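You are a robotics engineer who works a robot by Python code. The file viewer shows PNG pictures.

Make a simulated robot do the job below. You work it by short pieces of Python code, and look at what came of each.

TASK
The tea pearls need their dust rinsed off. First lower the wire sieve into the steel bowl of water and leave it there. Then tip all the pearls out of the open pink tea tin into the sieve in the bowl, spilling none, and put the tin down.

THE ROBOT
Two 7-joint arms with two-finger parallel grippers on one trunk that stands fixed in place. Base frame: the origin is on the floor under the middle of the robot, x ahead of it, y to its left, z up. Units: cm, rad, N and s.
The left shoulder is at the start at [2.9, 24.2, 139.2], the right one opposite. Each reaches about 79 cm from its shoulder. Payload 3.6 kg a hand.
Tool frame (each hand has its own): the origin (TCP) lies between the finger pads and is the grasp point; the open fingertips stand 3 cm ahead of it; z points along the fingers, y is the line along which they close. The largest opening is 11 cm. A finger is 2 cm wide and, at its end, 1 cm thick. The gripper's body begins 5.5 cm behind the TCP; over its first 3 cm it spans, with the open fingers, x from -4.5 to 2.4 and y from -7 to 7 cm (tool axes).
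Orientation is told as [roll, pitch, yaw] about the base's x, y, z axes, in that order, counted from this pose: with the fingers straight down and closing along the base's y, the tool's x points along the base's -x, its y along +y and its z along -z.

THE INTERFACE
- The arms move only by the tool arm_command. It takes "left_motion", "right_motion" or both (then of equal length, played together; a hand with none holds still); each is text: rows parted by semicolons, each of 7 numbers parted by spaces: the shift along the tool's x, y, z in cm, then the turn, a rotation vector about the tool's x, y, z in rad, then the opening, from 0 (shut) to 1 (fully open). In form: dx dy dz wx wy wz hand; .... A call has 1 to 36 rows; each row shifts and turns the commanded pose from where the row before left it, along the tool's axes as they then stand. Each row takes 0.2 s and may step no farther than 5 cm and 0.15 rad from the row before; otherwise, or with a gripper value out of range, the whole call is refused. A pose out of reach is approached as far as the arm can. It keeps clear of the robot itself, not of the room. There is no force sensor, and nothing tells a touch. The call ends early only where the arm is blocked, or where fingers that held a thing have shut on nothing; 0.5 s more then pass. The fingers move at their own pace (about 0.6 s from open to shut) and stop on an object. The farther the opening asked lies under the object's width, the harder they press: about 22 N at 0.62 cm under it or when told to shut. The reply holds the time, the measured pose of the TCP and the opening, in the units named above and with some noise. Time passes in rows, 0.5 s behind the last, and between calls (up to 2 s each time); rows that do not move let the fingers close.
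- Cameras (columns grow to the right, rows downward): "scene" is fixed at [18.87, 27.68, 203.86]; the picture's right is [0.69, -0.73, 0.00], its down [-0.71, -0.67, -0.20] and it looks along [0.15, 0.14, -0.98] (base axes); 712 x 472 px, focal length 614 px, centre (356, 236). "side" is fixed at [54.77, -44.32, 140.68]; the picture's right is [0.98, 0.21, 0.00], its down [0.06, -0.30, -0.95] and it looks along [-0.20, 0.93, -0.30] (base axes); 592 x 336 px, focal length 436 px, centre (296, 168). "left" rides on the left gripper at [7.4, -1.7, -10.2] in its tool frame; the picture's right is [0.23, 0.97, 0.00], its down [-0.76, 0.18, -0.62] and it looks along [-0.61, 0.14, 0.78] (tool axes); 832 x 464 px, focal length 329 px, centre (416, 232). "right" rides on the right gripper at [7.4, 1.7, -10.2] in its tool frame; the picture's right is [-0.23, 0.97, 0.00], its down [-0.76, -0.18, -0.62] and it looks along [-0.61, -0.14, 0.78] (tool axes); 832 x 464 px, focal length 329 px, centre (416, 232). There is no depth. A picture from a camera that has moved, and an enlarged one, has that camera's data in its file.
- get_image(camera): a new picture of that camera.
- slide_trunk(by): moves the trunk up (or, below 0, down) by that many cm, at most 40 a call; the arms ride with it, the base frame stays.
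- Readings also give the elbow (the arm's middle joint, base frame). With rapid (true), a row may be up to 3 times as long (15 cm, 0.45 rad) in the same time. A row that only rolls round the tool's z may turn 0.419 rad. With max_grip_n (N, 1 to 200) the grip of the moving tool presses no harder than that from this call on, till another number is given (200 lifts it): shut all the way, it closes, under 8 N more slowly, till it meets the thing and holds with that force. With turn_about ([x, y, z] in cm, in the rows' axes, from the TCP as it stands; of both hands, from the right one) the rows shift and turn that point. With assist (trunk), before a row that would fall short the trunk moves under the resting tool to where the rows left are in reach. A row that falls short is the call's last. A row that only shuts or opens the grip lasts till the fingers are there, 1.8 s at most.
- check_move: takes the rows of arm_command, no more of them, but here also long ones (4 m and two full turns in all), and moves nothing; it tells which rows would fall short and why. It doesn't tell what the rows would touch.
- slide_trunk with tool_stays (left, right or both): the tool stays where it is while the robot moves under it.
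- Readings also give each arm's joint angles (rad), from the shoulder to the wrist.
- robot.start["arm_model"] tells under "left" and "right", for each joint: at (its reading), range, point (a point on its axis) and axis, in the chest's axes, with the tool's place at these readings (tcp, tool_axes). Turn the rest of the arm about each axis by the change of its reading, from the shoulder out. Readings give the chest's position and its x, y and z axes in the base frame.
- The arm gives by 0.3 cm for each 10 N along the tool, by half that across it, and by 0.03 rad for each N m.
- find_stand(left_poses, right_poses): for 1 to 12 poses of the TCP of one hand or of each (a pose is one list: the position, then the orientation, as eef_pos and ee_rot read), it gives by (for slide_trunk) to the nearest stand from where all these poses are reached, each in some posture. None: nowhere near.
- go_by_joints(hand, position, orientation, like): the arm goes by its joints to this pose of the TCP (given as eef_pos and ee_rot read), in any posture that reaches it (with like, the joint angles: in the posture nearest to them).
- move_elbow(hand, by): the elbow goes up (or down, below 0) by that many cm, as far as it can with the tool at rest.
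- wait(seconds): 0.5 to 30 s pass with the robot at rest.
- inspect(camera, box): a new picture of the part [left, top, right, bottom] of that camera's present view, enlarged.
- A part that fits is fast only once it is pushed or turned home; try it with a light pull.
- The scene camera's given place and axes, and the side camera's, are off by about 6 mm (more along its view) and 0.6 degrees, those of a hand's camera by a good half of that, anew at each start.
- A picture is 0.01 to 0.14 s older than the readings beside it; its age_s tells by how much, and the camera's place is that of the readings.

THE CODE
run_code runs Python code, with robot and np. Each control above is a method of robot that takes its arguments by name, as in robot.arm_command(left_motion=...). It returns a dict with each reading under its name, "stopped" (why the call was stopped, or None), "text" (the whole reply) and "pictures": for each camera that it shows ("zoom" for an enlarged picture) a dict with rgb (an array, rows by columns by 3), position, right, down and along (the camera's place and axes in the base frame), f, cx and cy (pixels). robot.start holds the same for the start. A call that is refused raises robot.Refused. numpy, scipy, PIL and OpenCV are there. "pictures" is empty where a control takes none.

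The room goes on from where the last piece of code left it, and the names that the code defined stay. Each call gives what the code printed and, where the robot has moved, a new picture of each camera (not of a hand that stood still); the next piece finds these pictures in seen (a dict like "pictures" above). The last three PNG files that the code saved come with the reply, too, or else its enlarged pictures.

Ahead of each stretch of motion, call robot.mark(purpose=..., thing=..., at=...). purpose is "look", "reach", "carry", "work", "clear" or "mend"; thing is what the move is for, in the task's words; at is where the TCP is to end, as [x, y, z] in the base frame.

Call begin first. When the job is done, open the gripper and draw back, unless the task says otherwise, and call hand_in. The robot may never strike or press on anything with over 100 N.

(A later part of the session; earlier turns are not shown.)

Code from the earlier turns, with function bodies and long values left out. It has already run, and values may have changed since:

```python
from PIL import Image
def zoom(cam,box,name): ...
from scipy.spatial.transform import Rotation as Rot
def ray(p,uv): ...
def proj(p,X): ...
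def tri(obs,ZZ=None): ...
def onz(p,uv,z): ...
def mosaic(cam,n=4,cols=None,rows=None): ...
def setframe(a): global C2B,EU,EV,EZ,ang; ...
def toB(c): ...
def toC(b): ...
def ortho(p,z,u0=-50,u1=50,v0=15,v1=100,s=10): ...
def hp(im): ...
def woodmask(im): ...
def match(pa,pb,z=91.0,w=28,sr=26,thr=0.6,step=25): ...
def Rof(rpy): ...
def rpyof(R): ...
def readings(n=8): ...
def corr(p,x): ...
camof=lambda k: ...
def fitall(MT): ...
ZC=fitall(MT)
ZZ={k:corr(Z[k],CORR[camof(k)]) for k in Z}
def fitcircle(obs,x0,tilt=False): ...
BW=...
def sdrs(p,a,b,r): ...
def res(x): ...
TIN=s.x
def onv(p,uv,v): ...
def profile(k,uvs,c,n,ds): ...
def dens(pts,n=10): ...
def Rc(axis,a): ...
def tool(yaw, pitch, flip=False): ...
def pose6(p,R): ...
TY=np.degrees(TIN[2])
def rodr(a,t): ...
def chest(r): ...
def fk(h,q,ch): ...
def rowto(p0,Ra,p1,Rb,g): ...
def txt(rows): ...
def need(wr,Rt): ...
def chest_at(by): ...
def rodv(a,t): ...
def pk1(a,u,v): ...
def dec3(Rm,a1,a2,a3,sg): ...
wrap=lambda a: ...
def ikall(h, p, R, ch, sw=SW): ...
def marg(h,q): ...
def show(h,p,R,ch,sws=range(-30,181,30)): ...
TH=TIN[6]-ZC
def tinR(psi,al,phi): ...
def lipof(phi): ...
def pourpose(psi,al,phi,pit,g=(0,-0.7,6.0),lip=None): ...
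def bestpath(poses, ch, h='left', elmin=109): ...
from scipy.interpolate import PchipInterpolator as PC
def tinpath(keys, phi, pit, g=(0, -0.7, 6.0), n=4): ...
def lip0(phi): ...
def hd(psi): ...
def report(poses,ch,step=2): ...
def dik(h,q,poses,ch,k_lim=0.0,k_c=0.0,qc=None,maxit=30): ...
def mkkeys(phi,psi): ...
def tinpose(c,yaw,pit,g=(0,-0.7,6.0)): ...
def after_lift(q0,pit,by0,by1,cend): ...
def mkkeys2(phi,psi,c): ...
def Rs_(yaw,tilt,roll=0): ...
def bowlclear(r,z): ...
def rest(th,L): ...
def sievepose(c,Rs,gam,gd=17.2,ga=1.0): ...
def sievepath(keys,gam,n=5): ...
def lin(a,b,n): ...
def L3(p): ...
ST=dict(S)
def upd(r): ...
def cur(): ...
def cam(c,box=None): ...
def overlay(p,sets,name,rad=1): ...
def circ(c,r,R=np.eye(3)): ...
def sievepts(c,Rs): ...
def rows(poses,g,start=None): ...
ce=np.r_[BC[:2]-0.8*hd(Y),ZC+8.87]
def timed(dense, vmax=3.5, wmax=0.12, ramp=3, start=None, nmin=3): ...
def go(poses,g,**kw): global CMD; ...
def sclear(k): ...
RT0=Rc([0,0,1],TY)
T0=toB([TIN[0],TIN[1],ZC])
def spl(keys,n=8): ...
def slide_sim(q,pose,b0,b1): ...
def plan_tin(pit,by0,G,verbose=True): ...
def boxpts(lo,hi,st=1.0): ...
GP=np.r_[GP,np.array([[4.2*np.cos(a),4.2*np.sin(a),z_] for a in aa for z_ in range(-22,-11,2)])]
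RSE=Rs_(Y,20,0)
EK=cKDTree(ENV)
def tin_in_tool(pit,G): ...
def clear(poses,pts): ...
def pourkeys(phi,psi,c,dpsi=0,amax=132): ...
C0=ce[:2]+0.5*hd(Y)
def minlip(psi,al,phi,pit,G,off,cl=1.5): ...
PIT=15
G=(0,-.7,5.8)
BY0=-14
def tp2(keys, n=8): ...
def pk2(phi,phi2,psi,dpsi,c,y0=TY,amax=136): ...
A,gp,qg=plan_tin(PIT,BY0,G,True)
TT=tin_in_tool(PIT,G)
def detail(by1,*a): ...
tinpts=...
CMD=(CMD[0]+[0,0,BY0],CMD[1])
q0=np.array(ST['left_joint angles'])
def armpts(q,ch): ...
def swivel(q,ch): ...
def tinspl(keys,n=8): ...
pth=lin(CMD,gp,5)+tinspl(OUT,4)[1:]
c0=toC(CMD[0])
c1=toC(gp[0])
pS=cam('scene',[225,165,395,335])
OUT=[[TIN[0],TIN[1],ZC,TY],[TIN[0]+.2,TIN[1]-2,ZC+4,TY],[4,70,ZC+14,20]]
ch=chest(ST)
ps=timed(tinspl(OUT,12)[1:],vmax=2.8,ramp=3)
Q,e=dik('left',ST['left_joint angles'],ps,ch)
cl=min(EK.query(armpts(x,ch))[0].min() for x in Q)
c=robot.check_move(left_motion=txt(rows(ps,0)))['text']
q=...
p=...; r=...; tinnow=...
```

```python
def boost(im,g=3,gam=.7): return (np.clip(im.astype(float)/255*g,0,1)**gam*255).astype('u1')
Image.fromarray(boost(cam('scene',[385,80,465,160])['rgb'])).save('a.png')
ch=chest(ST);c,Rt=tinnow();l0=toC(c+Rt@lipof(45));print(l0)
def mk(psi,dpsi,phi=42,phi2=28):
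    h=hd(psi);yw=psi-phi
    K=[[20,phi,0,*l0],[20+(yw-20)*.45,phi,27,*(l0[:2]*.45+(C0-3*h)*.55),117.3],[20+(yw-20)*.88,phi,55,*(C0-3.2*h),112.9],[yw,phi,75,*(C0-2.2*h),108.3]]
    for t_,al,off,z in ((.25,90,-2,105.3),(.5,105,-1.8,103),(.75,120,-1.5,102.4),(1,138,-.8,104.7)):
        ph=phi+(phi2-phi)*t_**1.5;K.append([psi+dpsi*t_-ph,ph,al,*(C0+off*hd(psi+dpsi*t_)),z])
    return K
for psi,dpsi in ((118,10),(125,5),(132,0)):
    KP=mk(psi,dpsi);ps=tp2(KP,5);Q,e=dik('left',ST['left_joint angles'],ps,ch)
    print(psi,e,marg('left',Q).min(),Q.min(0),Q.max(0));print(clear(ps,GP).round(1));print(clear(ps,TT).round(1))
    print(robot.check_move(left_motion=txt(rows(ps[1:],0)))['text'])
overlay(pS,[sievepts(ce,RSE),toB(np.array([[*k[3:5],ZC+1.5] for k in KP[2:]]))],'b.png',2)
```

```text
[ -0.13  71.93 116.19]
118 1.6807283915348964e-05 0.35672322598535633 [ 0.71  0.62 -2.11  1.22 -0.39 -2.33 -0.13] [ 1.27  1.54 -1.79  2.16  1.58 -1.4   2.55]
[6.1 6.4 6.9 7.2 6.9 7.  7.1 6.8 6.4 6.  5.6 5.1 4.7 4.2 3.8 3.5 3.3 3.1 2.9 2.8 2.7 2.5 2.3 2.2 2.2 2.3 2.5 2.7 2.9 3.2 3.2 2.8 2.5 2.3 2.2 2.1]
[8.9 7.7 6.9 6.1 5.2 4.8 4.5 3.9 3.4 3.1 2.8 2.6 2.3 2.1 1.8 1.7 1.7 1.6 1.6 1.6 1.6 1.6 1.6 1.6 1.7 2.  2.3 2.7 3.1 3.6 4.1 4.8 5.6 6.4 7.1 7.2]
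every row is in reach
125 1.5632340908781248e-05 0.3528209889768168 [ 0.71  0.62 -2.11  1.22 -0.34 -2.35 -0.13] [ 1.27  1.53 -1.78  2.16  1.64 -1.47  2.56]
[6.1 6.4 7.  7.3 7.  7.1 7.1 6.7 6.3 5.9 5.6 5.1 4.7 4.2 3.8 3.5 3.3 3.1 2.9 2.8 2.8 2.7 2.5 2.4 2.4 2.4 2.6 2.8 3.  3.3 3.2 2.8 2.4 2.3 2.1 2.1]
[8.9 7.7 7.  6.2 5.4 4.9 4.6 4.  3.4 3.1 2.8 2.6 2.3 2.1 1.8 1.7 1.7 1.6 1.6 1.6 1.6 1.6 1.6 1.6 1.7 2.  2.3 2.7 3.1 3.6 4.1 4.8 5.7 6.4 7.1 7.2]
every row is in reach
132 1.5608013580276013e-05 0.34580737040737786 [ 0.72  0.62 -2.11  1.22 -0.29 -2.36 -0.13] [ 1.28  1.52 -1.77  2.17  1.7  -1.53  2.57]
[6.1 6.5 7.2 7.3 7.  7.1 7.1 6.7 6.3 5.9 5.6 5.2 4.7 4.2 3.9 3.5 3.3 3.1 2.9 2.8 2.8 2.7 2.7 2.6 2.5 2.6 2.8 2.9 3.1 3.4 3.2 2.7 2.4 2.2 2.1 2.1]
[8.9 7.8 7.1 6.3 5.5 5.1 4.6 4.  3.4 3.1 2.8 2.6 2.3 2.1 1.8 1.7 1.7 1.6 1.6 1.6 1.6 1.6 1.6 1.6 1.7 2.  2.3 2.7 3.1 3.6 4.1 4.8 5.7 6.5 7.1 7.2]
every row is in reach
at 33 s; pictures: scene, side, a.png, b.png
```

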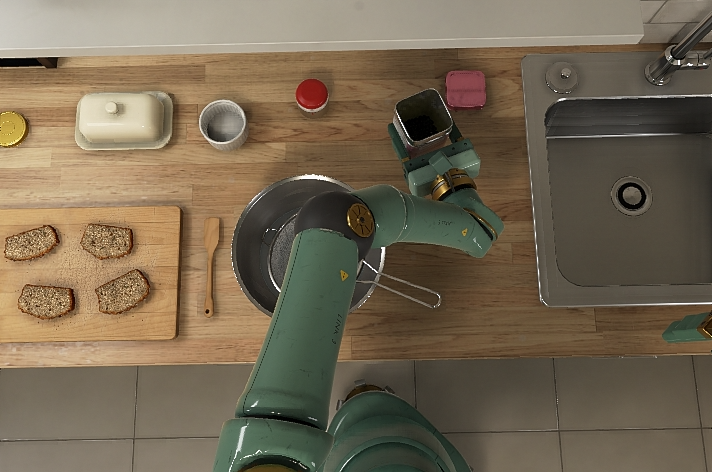

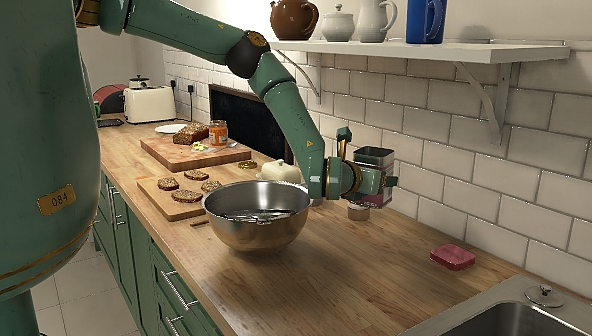

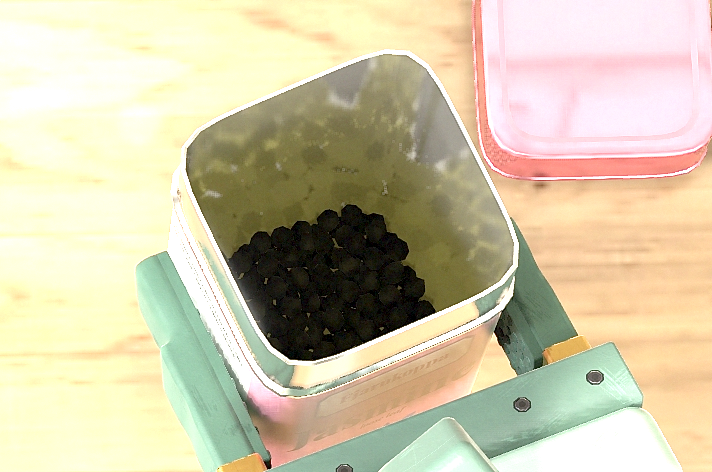

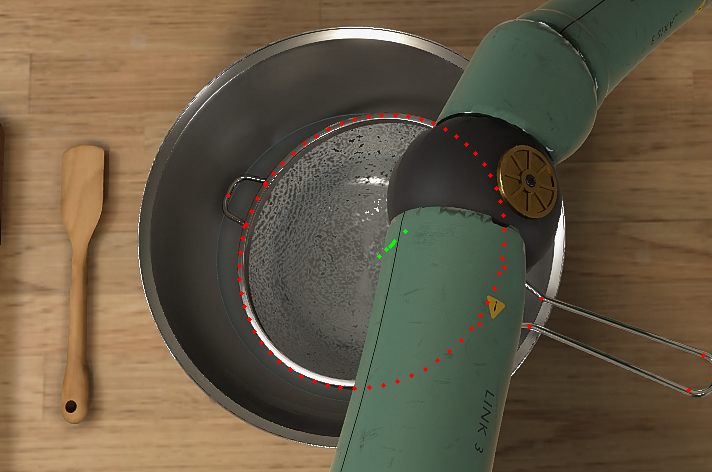

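```python
KP=mk(133,0);NP=20;DP=tp2(KP,NP);fK=PC(np.arange(len(KP)),np.array(KP,float));AL=fK(np.linspace(0,len(KP)-1,len(DP)))[:,2]
i1=int(np.searchsorted(AL,67));ps=timed(DP[1:i1+1],vmax=2,wmax=.1,ramp=3)
robot.mark(purpose='carry',thing='pink tea tin',at=L3(ps[-1][0]))
r=go(ps,0)
overlay(cam('side',[190,120,380,260]),[tinpts(*tinnow()),circ(BW[:3],13)],'a.png',1)
c,Rt=tinnow();lp=c+Rt@lipof(45)
overlay(cam('left'),[sievepts(ce,RSE),np.linspace(lp,[lp[0],lp[1],ZC+1],12)],'b.png',1)
```

```text
stopped: None | t 37.8 tcpC [ -7.43  57.62 112.64] z [-0.44  0.47 -0.76] y [-0.3   0.73  0.62] open 7.46 q [1.192, 1.145, -1.772, 1.906, 1.449, -2.049, 1.323] el [-24.79  47.75 140.82] chest [0.48, -0.08, 147.2]
20 rows; err [-0.01 -0.04  0.  ] [-0.04 -0.17 -0.09] model q [ 1.21  1.14 -1.79  1.9   1.45 -2.04  1.32]
at 38 s; pictures: scene, left, side, a.png, b.png
```

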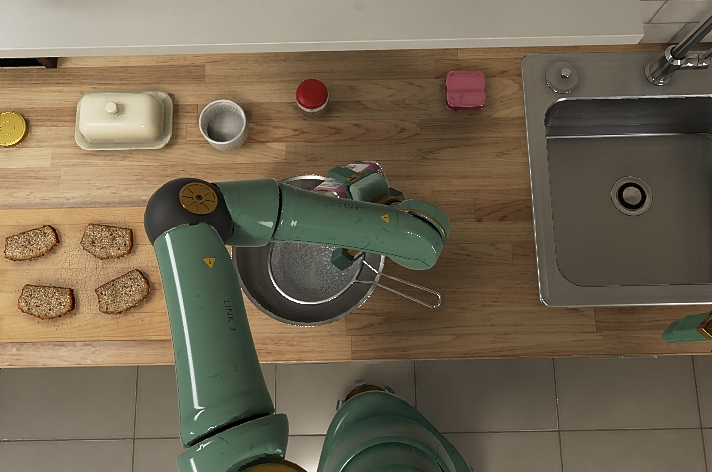

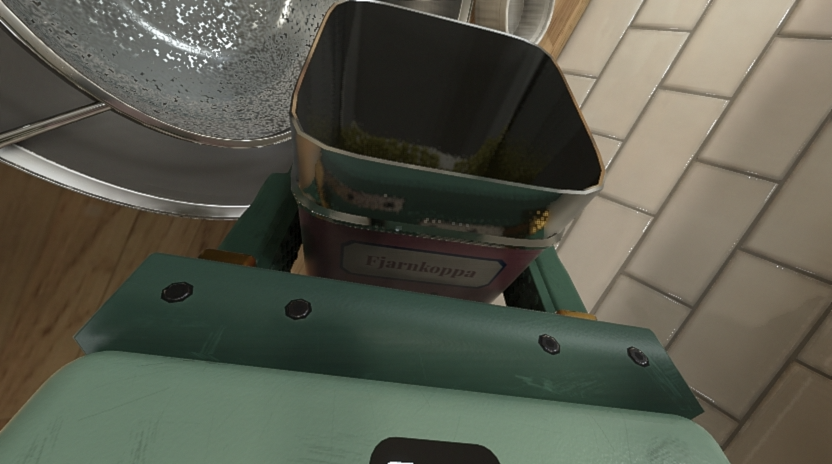

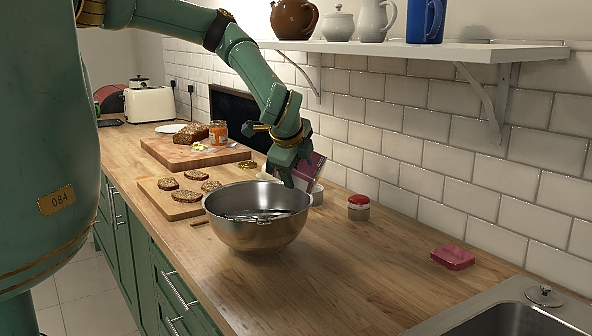

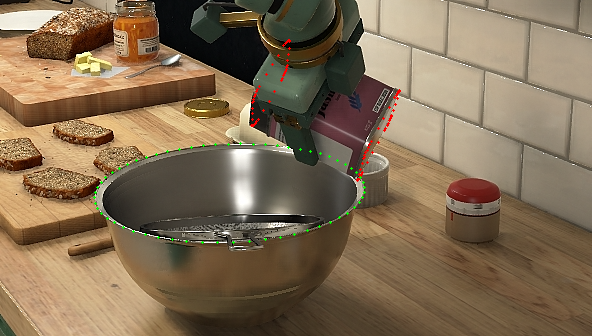

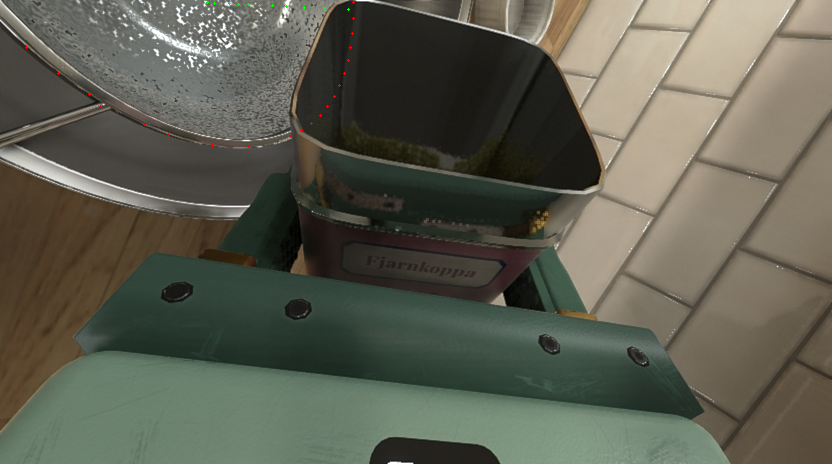

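```python
i2=int(np.searchsorted(AL,95));ps=timed(DP[i1+1:i2+1],vmax=1,wmax=np.radians(1.8),ramp=1)
robot.mark(purpose='work',thing='tea pearls in the pink tea tin',at=L3(DP[-1][0]))
r=go(ps,0)
overlay(cam('side',[190,140,360,260]),[],'a.png',1)
overlay(cam('scene',[225,165,395,335]),[],'b.png',1)
```

```text
stopped: None | t 41.8 tcpC [ -9.7   56.18 109.81] z [-0.18  0.67 -0.72] y [-0.57  0.53  0.63] open 7.46 q [1.009, 1.295, -1.812, 2.084, 0.831, -1.737, 1.674] el [-29.43  46.1  140.49] chest [0.45, -0.07, 147.2]
17 rows; err [-0.12 -0.15 -0.09] [0.03 0.15 0.  ] model q [ 1.03  1.3  -1.83  2.08  0.83 -1.73  1.67]
at 42 s; pictures: scene, left, side, a.png, b.png
```

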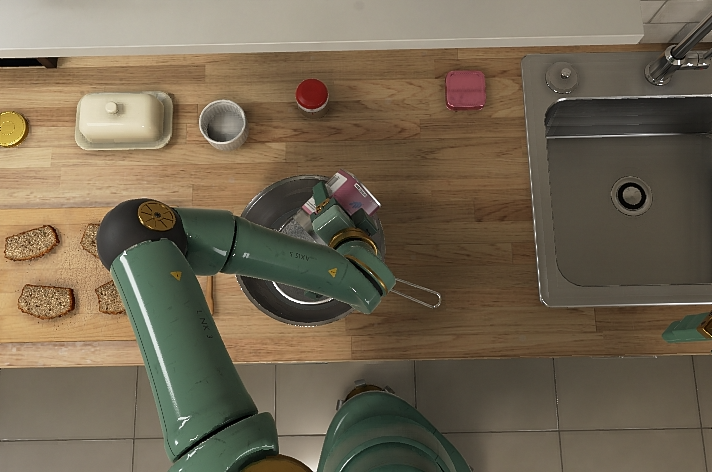

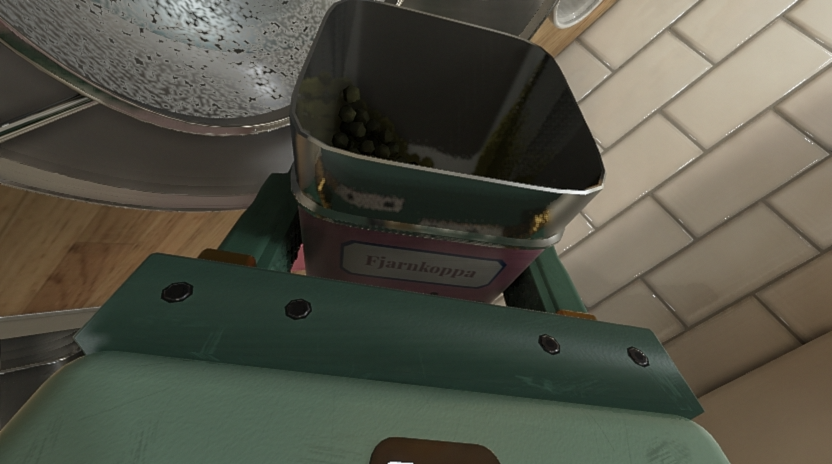

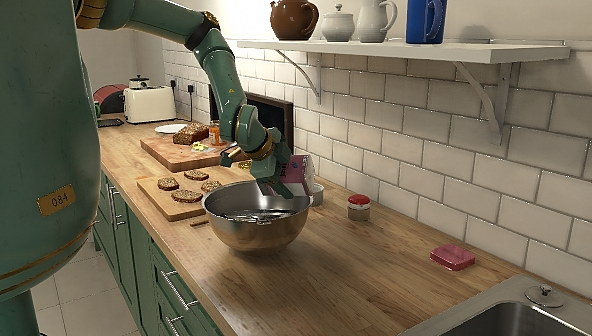

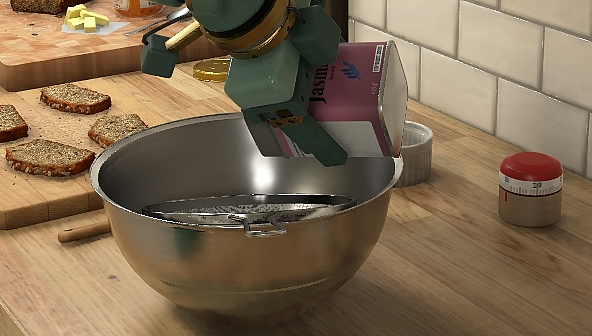

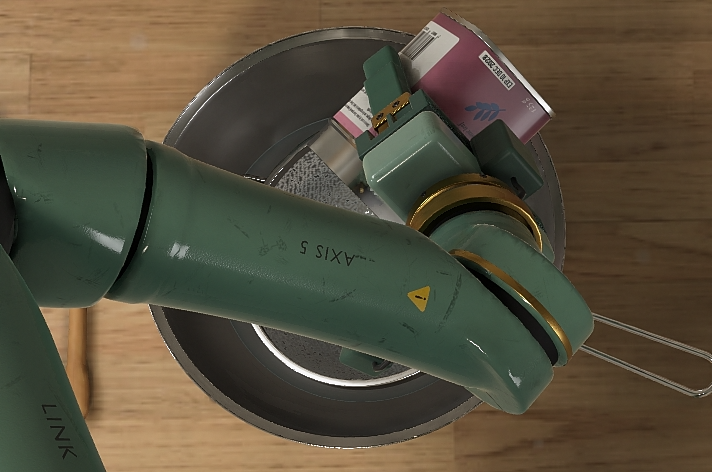

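```python
k0=fK(i2/NP);h=hd(133)
KQ=[list(k0)]+[[133-ph,ph,al,*(C0+off*h),z] for ph,al,off,z in ((38,106,-1.7,102.1),(35,118,-1.3,100.5),(31,128,-1.1,101.6),(28,139,-.8,104.7))]
DQ=tp2(KQ,NP);print(clear(DQ[::4],GP).round(1));print(clear(DQ[::4],TT).round(1))
c=robot.check_move(left_motion=txt(rows(DQ[4::4],0)))['text'];print(c)
if 'every row' in c and min(clear(DQ[:41:2],GP).min(),clear(DQ[:41:2],TT).min())>1.25:
    r=go(timed(DQ[1:41],vmax=1,wmax=np.radians(1.2),ramp=1),0)
    overlay(cam('side',[190,140,360,260]),[],'a.png',1)
    overlay(cam('scene',[225,165,395,335]),[],'b.png',1)
```

```text
[2.7 2.6 2.4 2.2 2.1 2.  1.9 1.9 1.9 2.  1.7 1.4 1.3 1.2 1.2 1.1 1.1 1.2 1.4 1.6 1.9]
[1.6 1.5 1.4 1.3 1.3 1.3 1.4 1.5 1.6 1.9 2.2 2.7 3.2 3.8 4.4 5.  5.6 6.2 6.8 6.9 7.2]
every row is in reach
stopped: None | t 46.9 tcpC [-12.12  54.47 107.51] z [ 0.06  0.81 -0.58] y [-0.75  0.42  0.51] open 7.46 q [0.834, 1.347, -1.936, 2.091, 0.229, -1.609, 2.157] el [-31.82  44.67 139.88] chest [0.37, 0.04, 147.44]
21 rows; err [ 0.03  0.02 -0.03] [-0.28  0.26 -0.08] model q [ 0.81  1.35 -1.91  2.09  0.22 -1.6   2.16]
at 47 s; pictures: scene, left, side, a.png, b.png
```

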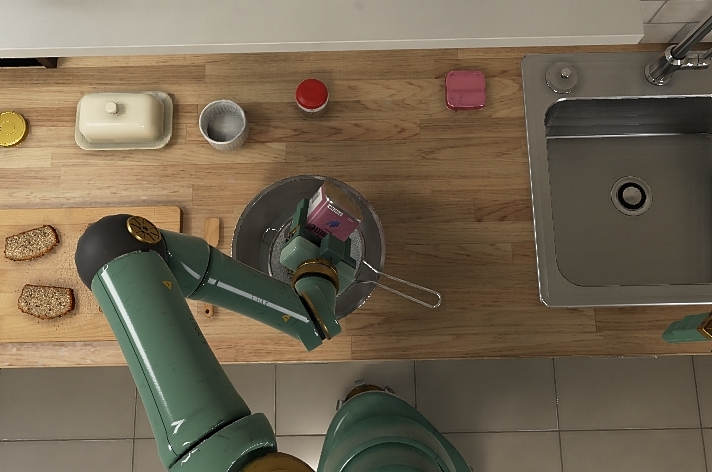

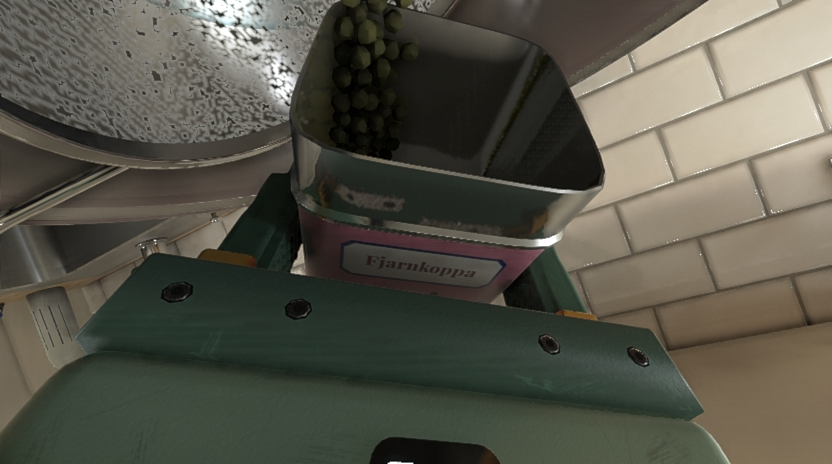

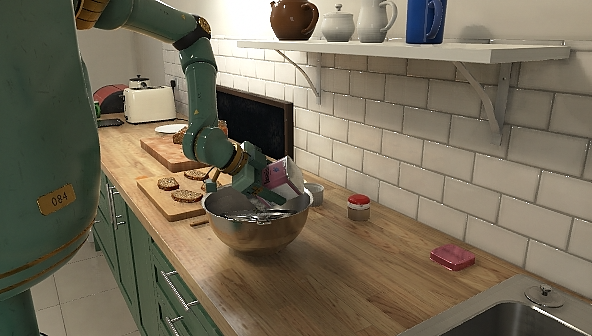

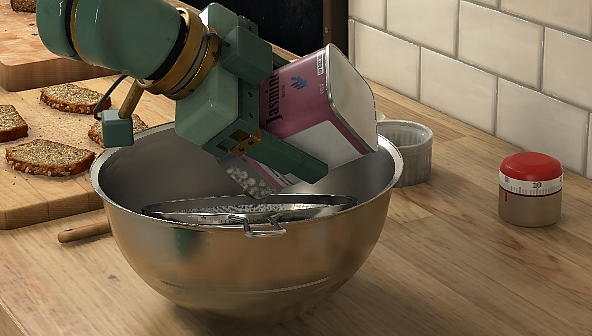

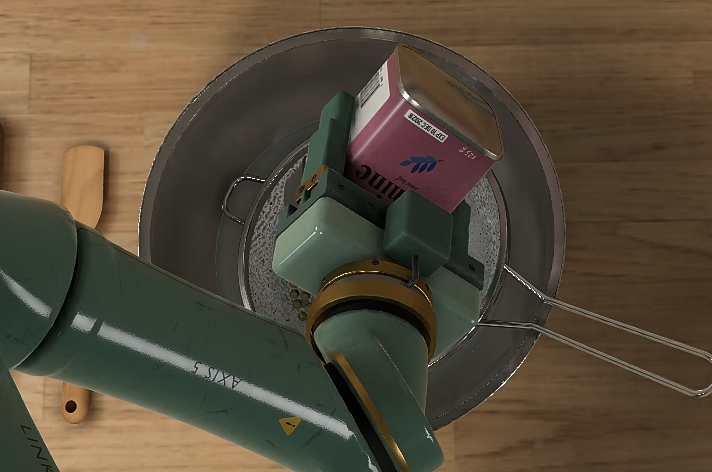

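```python
KR=[KQ[2]]+[[133-ph,ph,al,*(C0+off*h),z] for ph,al,off,z in ((31,128,-1.4,102.0),(28,139,-1.2,104.5))]
DR=tp2(KR,NP);print(clear(DR[::4],GP).round(1))
ps=timed(DR[1:],vmax=1,wmax=np.radians(1.1),ramp=1);ps+=[ps[-1]]*3
c=robot.check_move(left_motion=txt(rows(ps,0)))['text'];print(c)
if 'every row' in c and clear(ps,GP).min()>1.2:
    r=go(ps,0)
    overlay(cam('side',[190,140,360,260]),[],'a.png',1)
    overlay(cam('scene',[225,165,395,335]),[],'b.png',1)
    Image.fromarray(boost(cam('left',[270,0,630,200])['rgb'],2)).save('c.png')
```

```text
[1.7 1.6 1.6 1.6 1.6 1.6 1.6 1.6 1.7 1.8 1.9]
every row is in reach
stopped: None | t 54.8 tcpC [-14.6   53.01 111.97] z [ 0.28  0.88 -0.37] y [-0.86  0.41  0.31] open 7.46 q [0.702, 1.491, -1.972, 2.159, -0.255, -1.651, 2.588] el [-35.69  42.54 142.57] chest [0.36, 0.04, 147.44]
25 rows; err [-0.04 -0.04  0.08] [-0.35  0.24 -0.01] model q [ 0.72  1.48 -2.    2.15 -0.26 -1.66  2.6 ]
at 55 s; pictures: scene, left, side, a.png, b.png, c.png
```

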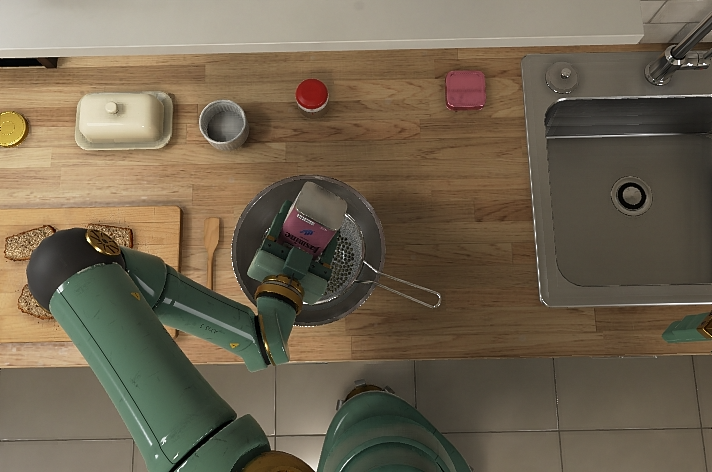

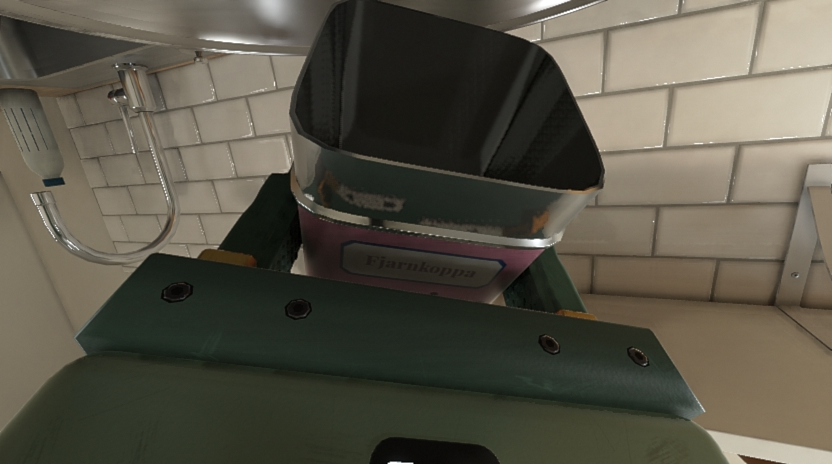

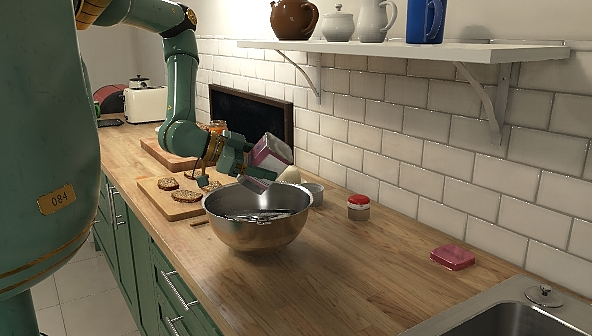

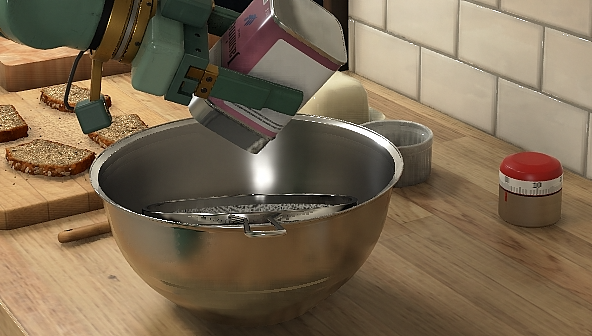

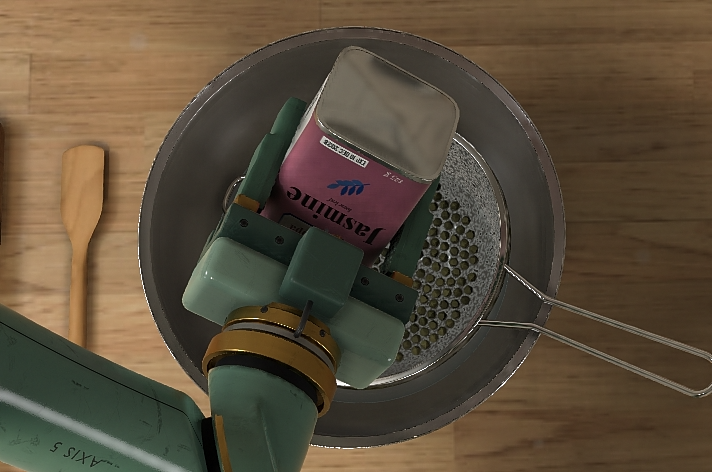

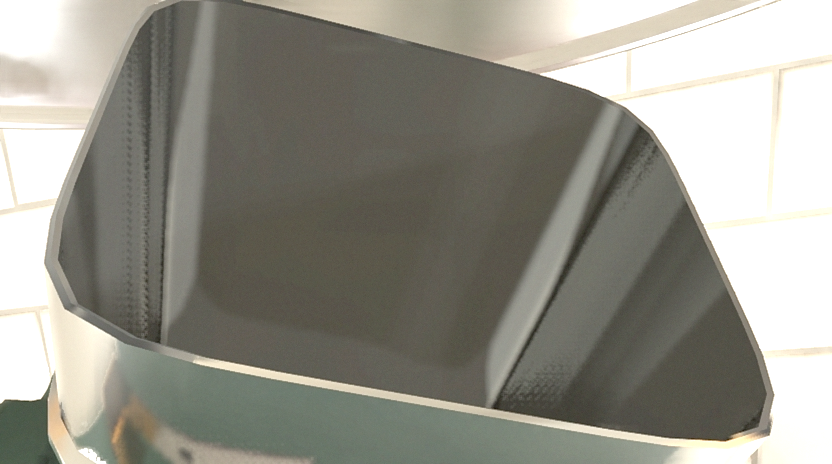

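```python
ch=chest(ST)
cP=np.array([4.9,87.6,ZC]);lP=toC(toB(cP)+RT0@lipof(45))
KH=[27,98,16,-1.5,68.5,115]
KB=[KR[-1],[95,38,105,*(C0-2*h),106],[82,46,75,*(C0-3*h),110.5],[56,70,42,-7.5,61,115],KH]
DB=tp2(KB,12);ps=timed(DB[1:],vmax=3,wmax=.135,ramp=2)
Q,e=dik('left',ST['left_joint angles'],ps,ch);print(len(ps),e,marg('left',Q).min(),clear(ps,GP).round(1),clear(ps,TT).round(1))
q=Q[-1]
for b in np.linspace(8,-12,8): q=dik('left',q,ps[-1:],chest_at(b))[0][-1]
print(Q[-1],q,swivel(q,chest_at(-12)))
KD_=[KH,[13,98,3,lP[0]+.2,lP[1]-8,lP[2]+8],[TY,98,0,lP[0]+.1,lP[1]-1,lP[2]+3],[TY,98,0,*lP]]
DD=tp2(KD_,6);Q2,e=dik('left',q,DD,chest_at(-12));print(e,marg('left',Q2).min(),Q2[-1],np.array([EK.query(armpts(x,chest_at(-12)))[0].min() for x in Q2]))
c,Rt=tinnow(ps[-1]);d=toC(Rt.T@(ZZ['C']['position']-c));print('hidden strips',d[:2]/d[2]*TH)
print(robot.check_move(left_motion=txt(rows(ps,0)))['text'])
```

```text
21 0.00019622573659306222 0.2896360247052394 [2.4 3.5 4.9 5.5 5.2 4.6 4.5 4.7 4.9 4.9 4.9 5.1 5.3 5.5 5.6 5.7 6.2 6.1 5.8 5.7 5.7] [7.3 7.3 6.7 5.9 5.1 4.5 4.3 4.2 4.1 3.9 4.1 4.6 5.2 5.9 6.4 6.8 7.5 8.1 8.6 9.  9.1]
[ 1.16  0.58 -2.06  1.19  0.99 -2.06  0.25] [ 1.54  0.95 -1.83  1.86  1.41 -2.72  0.35] 100.0
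0.00018036222335394018 0.14695098280198904 [ 1.37  0.63 -2.15  0.71  0.56 -1.06 -0.66] [10.83 11.79 12.98 13.31 12.9  12.49 12.06 11.62 11.18 10.77 10.37  9.99  9.63  9.3   8.98  8.66  8.38  8.12  7.87]
hidden strips [ 0.2  -2.45]
every row is in reach
at 55 s; pictures: scene, side
```

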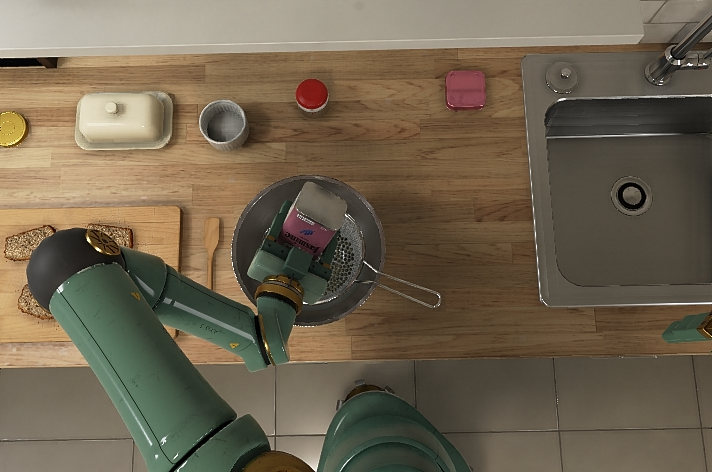

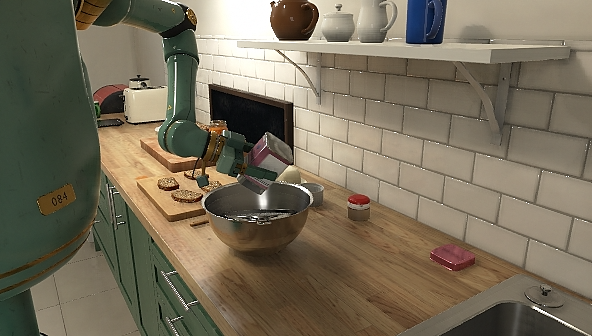

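```python
KH=[20,98,15,-1.0,70.5,114.5];KB[-1]=KH;KB[-2]=[52,70,41,-7.3,61.8,115]
ps=timed(tp2(KB,12)[1:],vmax=3,wmax=.135,ramp=2)
c=robot.check_move(left_motion=txt(rows(ps,0)))['text'];print(c,clear(ps,GP).min(),clear(ps,TT).min())
pd_=tinpose(cP,TY,PIT,G)
if 'every row' in c:
    robot.mark(purpose='carry',thing='pink tea tin',at=L3(pd_[0]))
    r=go(ps,0)
    Image.fromarray(boost(cam('scene',[365,85,455,165])['rgb'],2)).save('a.png')
    overlay(cam('scene',[225,165,395,335]),[],'b.png',1)
```

```text
every row is in reach 2.37239404239617 3.95173665176702
stopped: None | t 59.6 tcpC [  4.54  68.52 109.9 ] z [-0.28  0.94 -0.22] y [0.91 0.33 0.25] open 7.39 q [1.197, 0.609, -2.142, 1.229, 0.869, -1.923, 0.185] el [ -9.21  47.31 135.77] chest [0.38, 0.06, 147.12]
22 rows; err [-0.   -0.02 -0.01] [-0.03  0.1   0.04] model q [ 1.18  0.61 -2.12  1.21  0.85 -1.91  0.17]
at 60 s; pictures: scene, left, side, a.png, b.png
```

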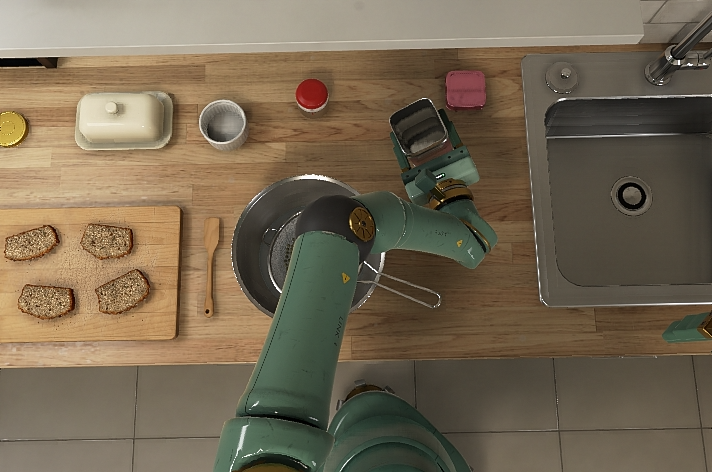

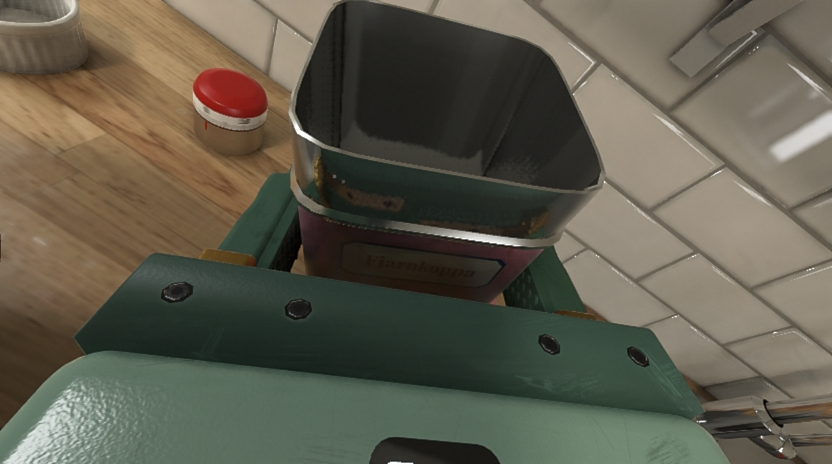

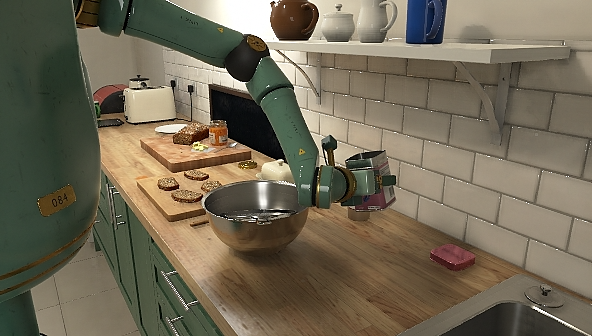

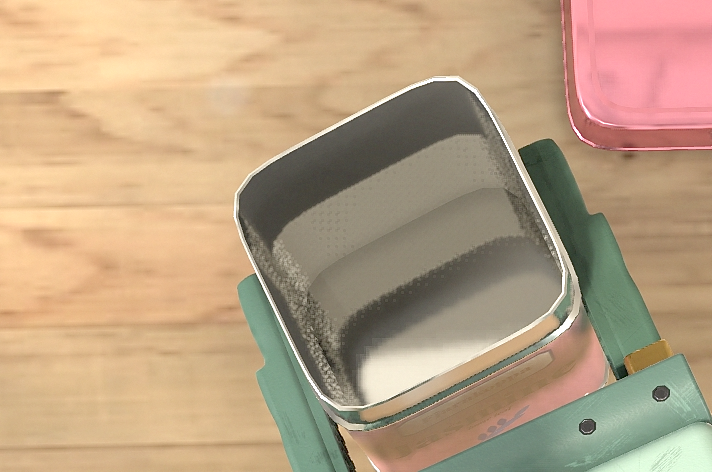

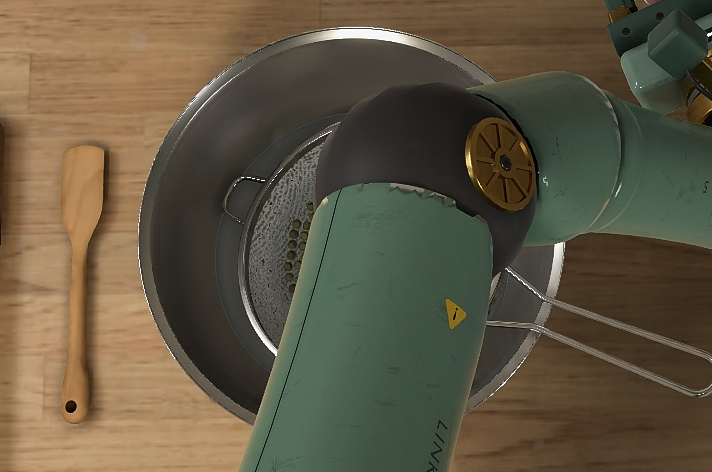

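```python
r=robot.slide_trunk(by=-20,tool_stays='left');upd(r);p,R=cur();print(toC(p-CMD[0]));ch=chest(ST)
KD_=[KH,[12,98,3,lP[0]+.2,lP[1]-8,lP[2]+8],[TY,98,0,lP[0]+.1,lP[1]-1,lP[2]+3],[TY,98,0,*lP]]
ps=timed(tp2(KD_,12)[1:],vmax=2.6,wmax=.1,ramp=4)
Q,e=dik('left',ST['left_joint angles'],ps,ch);cl=min(EK.query(armpts(x,ch))[0].min() for x in Q)
c=robot.check_move(left_motion=txt(rows(ps,0)))['text'];print(c,cl,toC(ps[-1][0]),toC(pd_[0]))
if 'every row' in c and cl>6.5 and not r['stopped'] and np.linalg.norm(p-CMD[0])<.5:
    r=go(ps,0)
    overlay(cam('side',[350,160,490,280]),[tinpts(toB(cP),RT0)],'a.png',1)
    overlay(cam('scene',[225,165,395,335]),[],'b.png',1)
```

```text
stopped: None | t 63.0 tcpC [  4.59  68.55 110.06] z [-0.28  0.94 -0.22] y [0.91 0.33 0.26] open 7.39 q [1.642, 0.976, -1.986, 1.878, 1.148, -2.388, 0.106] el [-16.76  51.69 126.02] chest [3.03, 0.03, 127.35]
[0.05 0.02 0.15]
every row is in reach 8.191832186151572 [ 5.   86.91 96.73] [ 5.   86.91 96.73]
stopped: None | t 65.8 tcpC [ 4.87 86.77 96.74] z [-0.14  0.96 -0.26] y [ 0.99  0.15 -0.  ] open 7.39 q [1.365, 0.632, -2.145, 0.712, 0.557, -1.058, -0.661] el [ -7.41  49.98 117.85] chest [3.02, 0.0, 127.26]
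13 rows; err [-0.13 -0.13  0.01] [-0.02  0.13 -0.07] model q [ 1.39  0.61 -2.24  0.69  0.61 -1.04 -0.63]
at 66 s; pictures: scene, right, left, side, a.png, b.png
```

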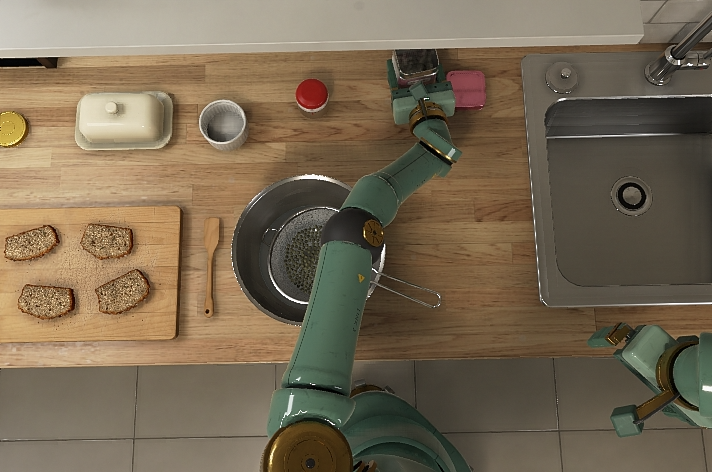

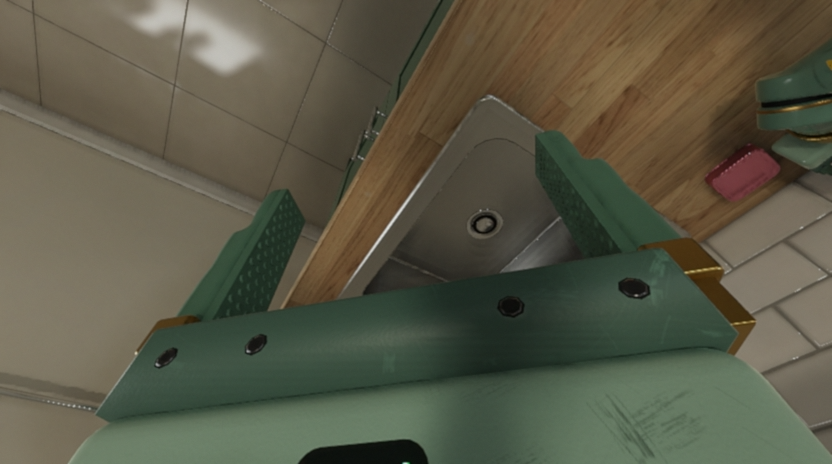

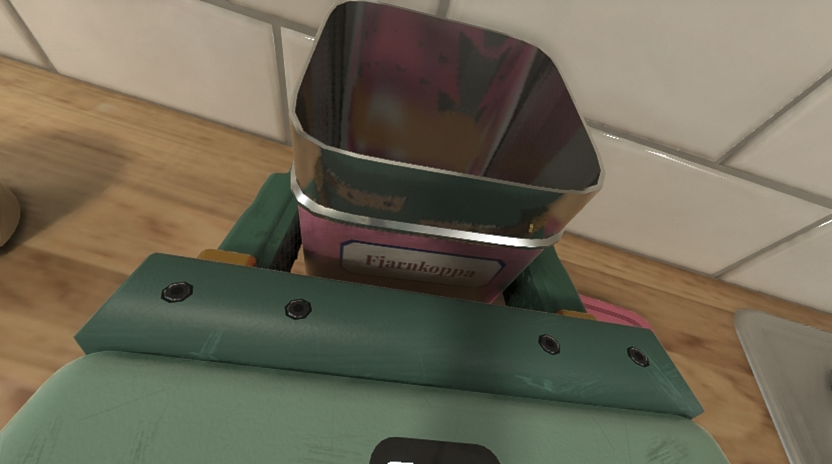

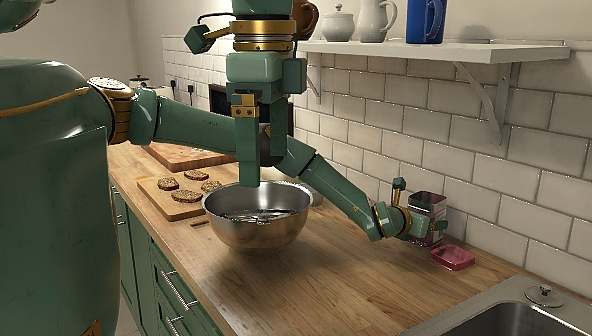

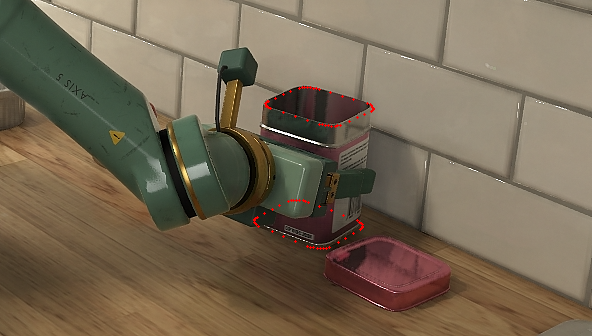

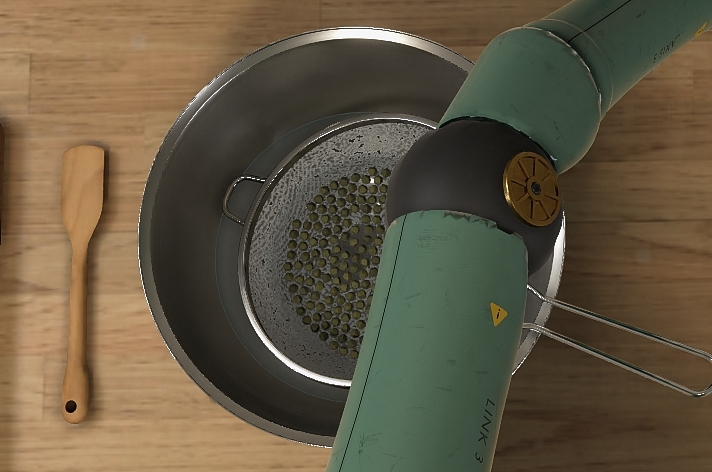

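```python
pl=(CMD[0]+[0,0,-.15],CMD[1]);c0=toC(pl[0]);b=-hd(TY)
W=spl([[*c0,TY,PIT],[*(c0[:2]+8*b),c0[2]+5,TY,PIT+2],[*(c0[:2]+20*b),c0[2]+19,TY,35]])
pw=timed(W[1:],vmax=3.2,ramp=2,start=pl);ch=chest(ST)
Q,e=dik('left',ST['left_joint angles'],pw,ch);cl=min(EK.query(armpts(x,ch))[0].min() for x in Q)
ps=[pl]*4+pw;g=[0,.72,.85,.95]+[1]*len(pw)
c=robot.check_move(left_motion=txt(rows(ps,g)))['text'];print(c,cl,Q[-1])
if 'every row' in c and cl>6.5:
    robot.mark(purpose='clear',thing='pink tea tin',at=L3(pw[-1][0]))
    r=go(ps,g)
    overlay(cam('scene',[245,195,385,315]),[],'a.png',1)
    overlay(cam('side',[190,160,490,300]),[tinpts(toB(cP),RT0),circ(BW[:3],13)],'b.png',1)
    Image.fromarray(boost(cam('scene',[380,30,500,120])['rgb'],1.6)).save('c.png')
```

```text
every row is in reach 7.823936072694192 [ 1.87  1.03 -1.87  1.93  1.41 -2.07 -0.62]
stopped: None | t 69.4 tcpC [  7.84  66.99 115.57] z [-0.12  0.81 -0.58] y [ 0.99  0.15 -0.  ] open 10.99 q [1.81, 1.042, -1.782, 1.93, 1.417, -2.117, -0.625] el [-18.95  51.42 129.14] chest [2.9, 0.01, 127.07]
15 rows; err [-0.1  -0.13 -0.01] [-0.29  0.06 -0.03] model q [ 1.87  1.03 -1.87  1.93  1.41 -2.07 -0.62]
at 69 s; pictures: scene, left, side, a.png, b.png, c.png
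```

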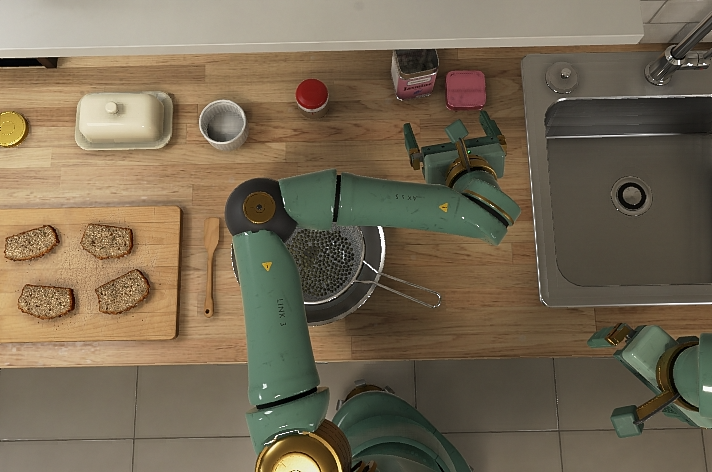

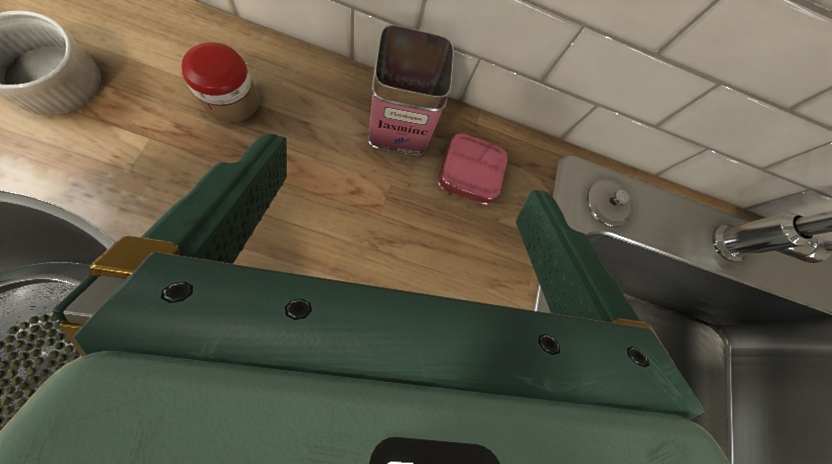

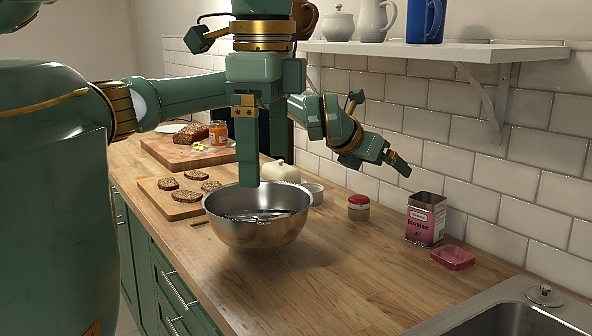

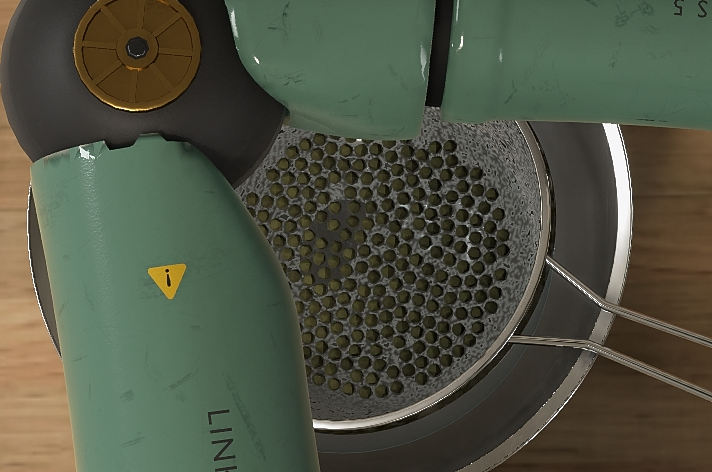

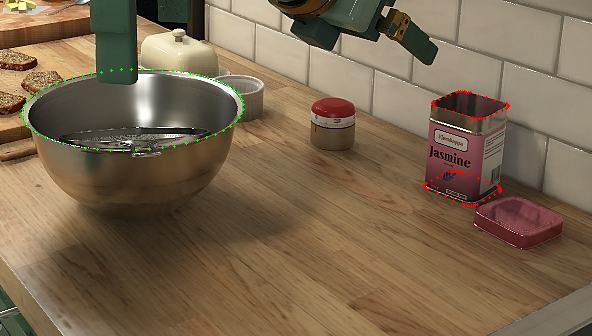

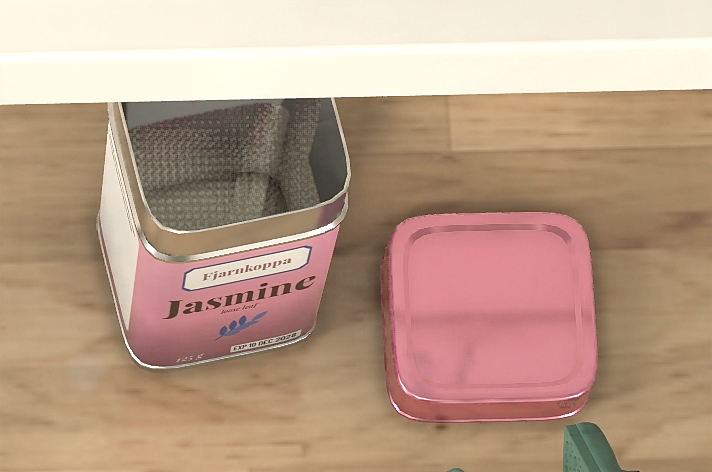

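```python
Image.fromarray(boost(cam('left',[0,180,200,440])['rgb'],1.4)).save('a.png')
overlay(cam('scene',[170,120,560,380]),[],'b.png',1)
```

```text
at 69 s; pictures: a.png, b.png
```

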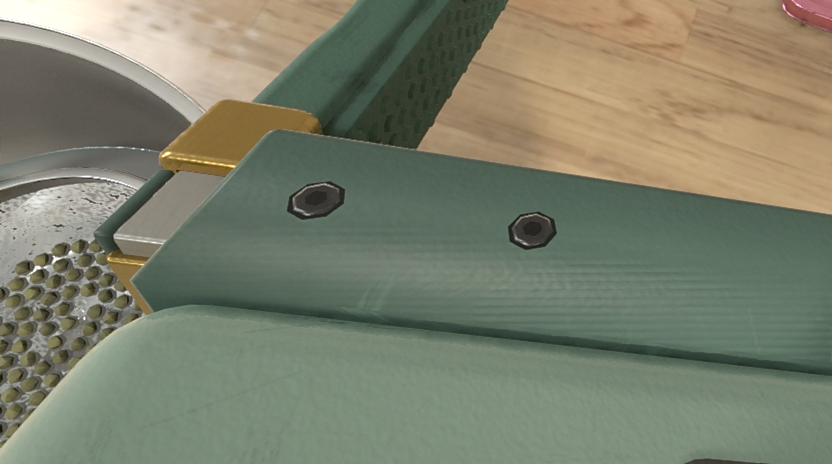

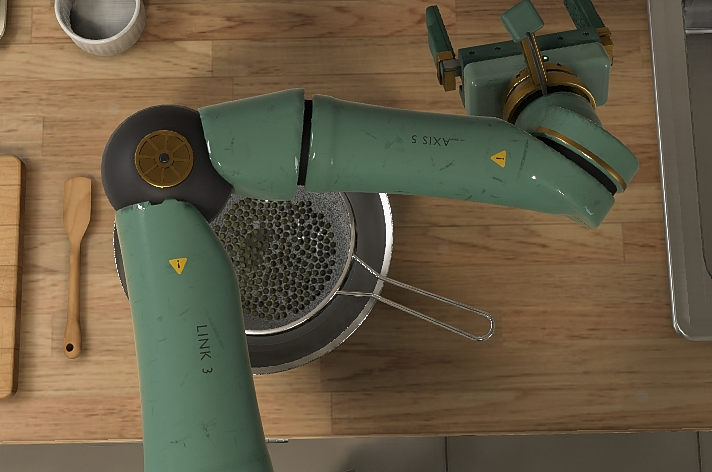

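Request:
hand_in()

```text
Handed in.
```

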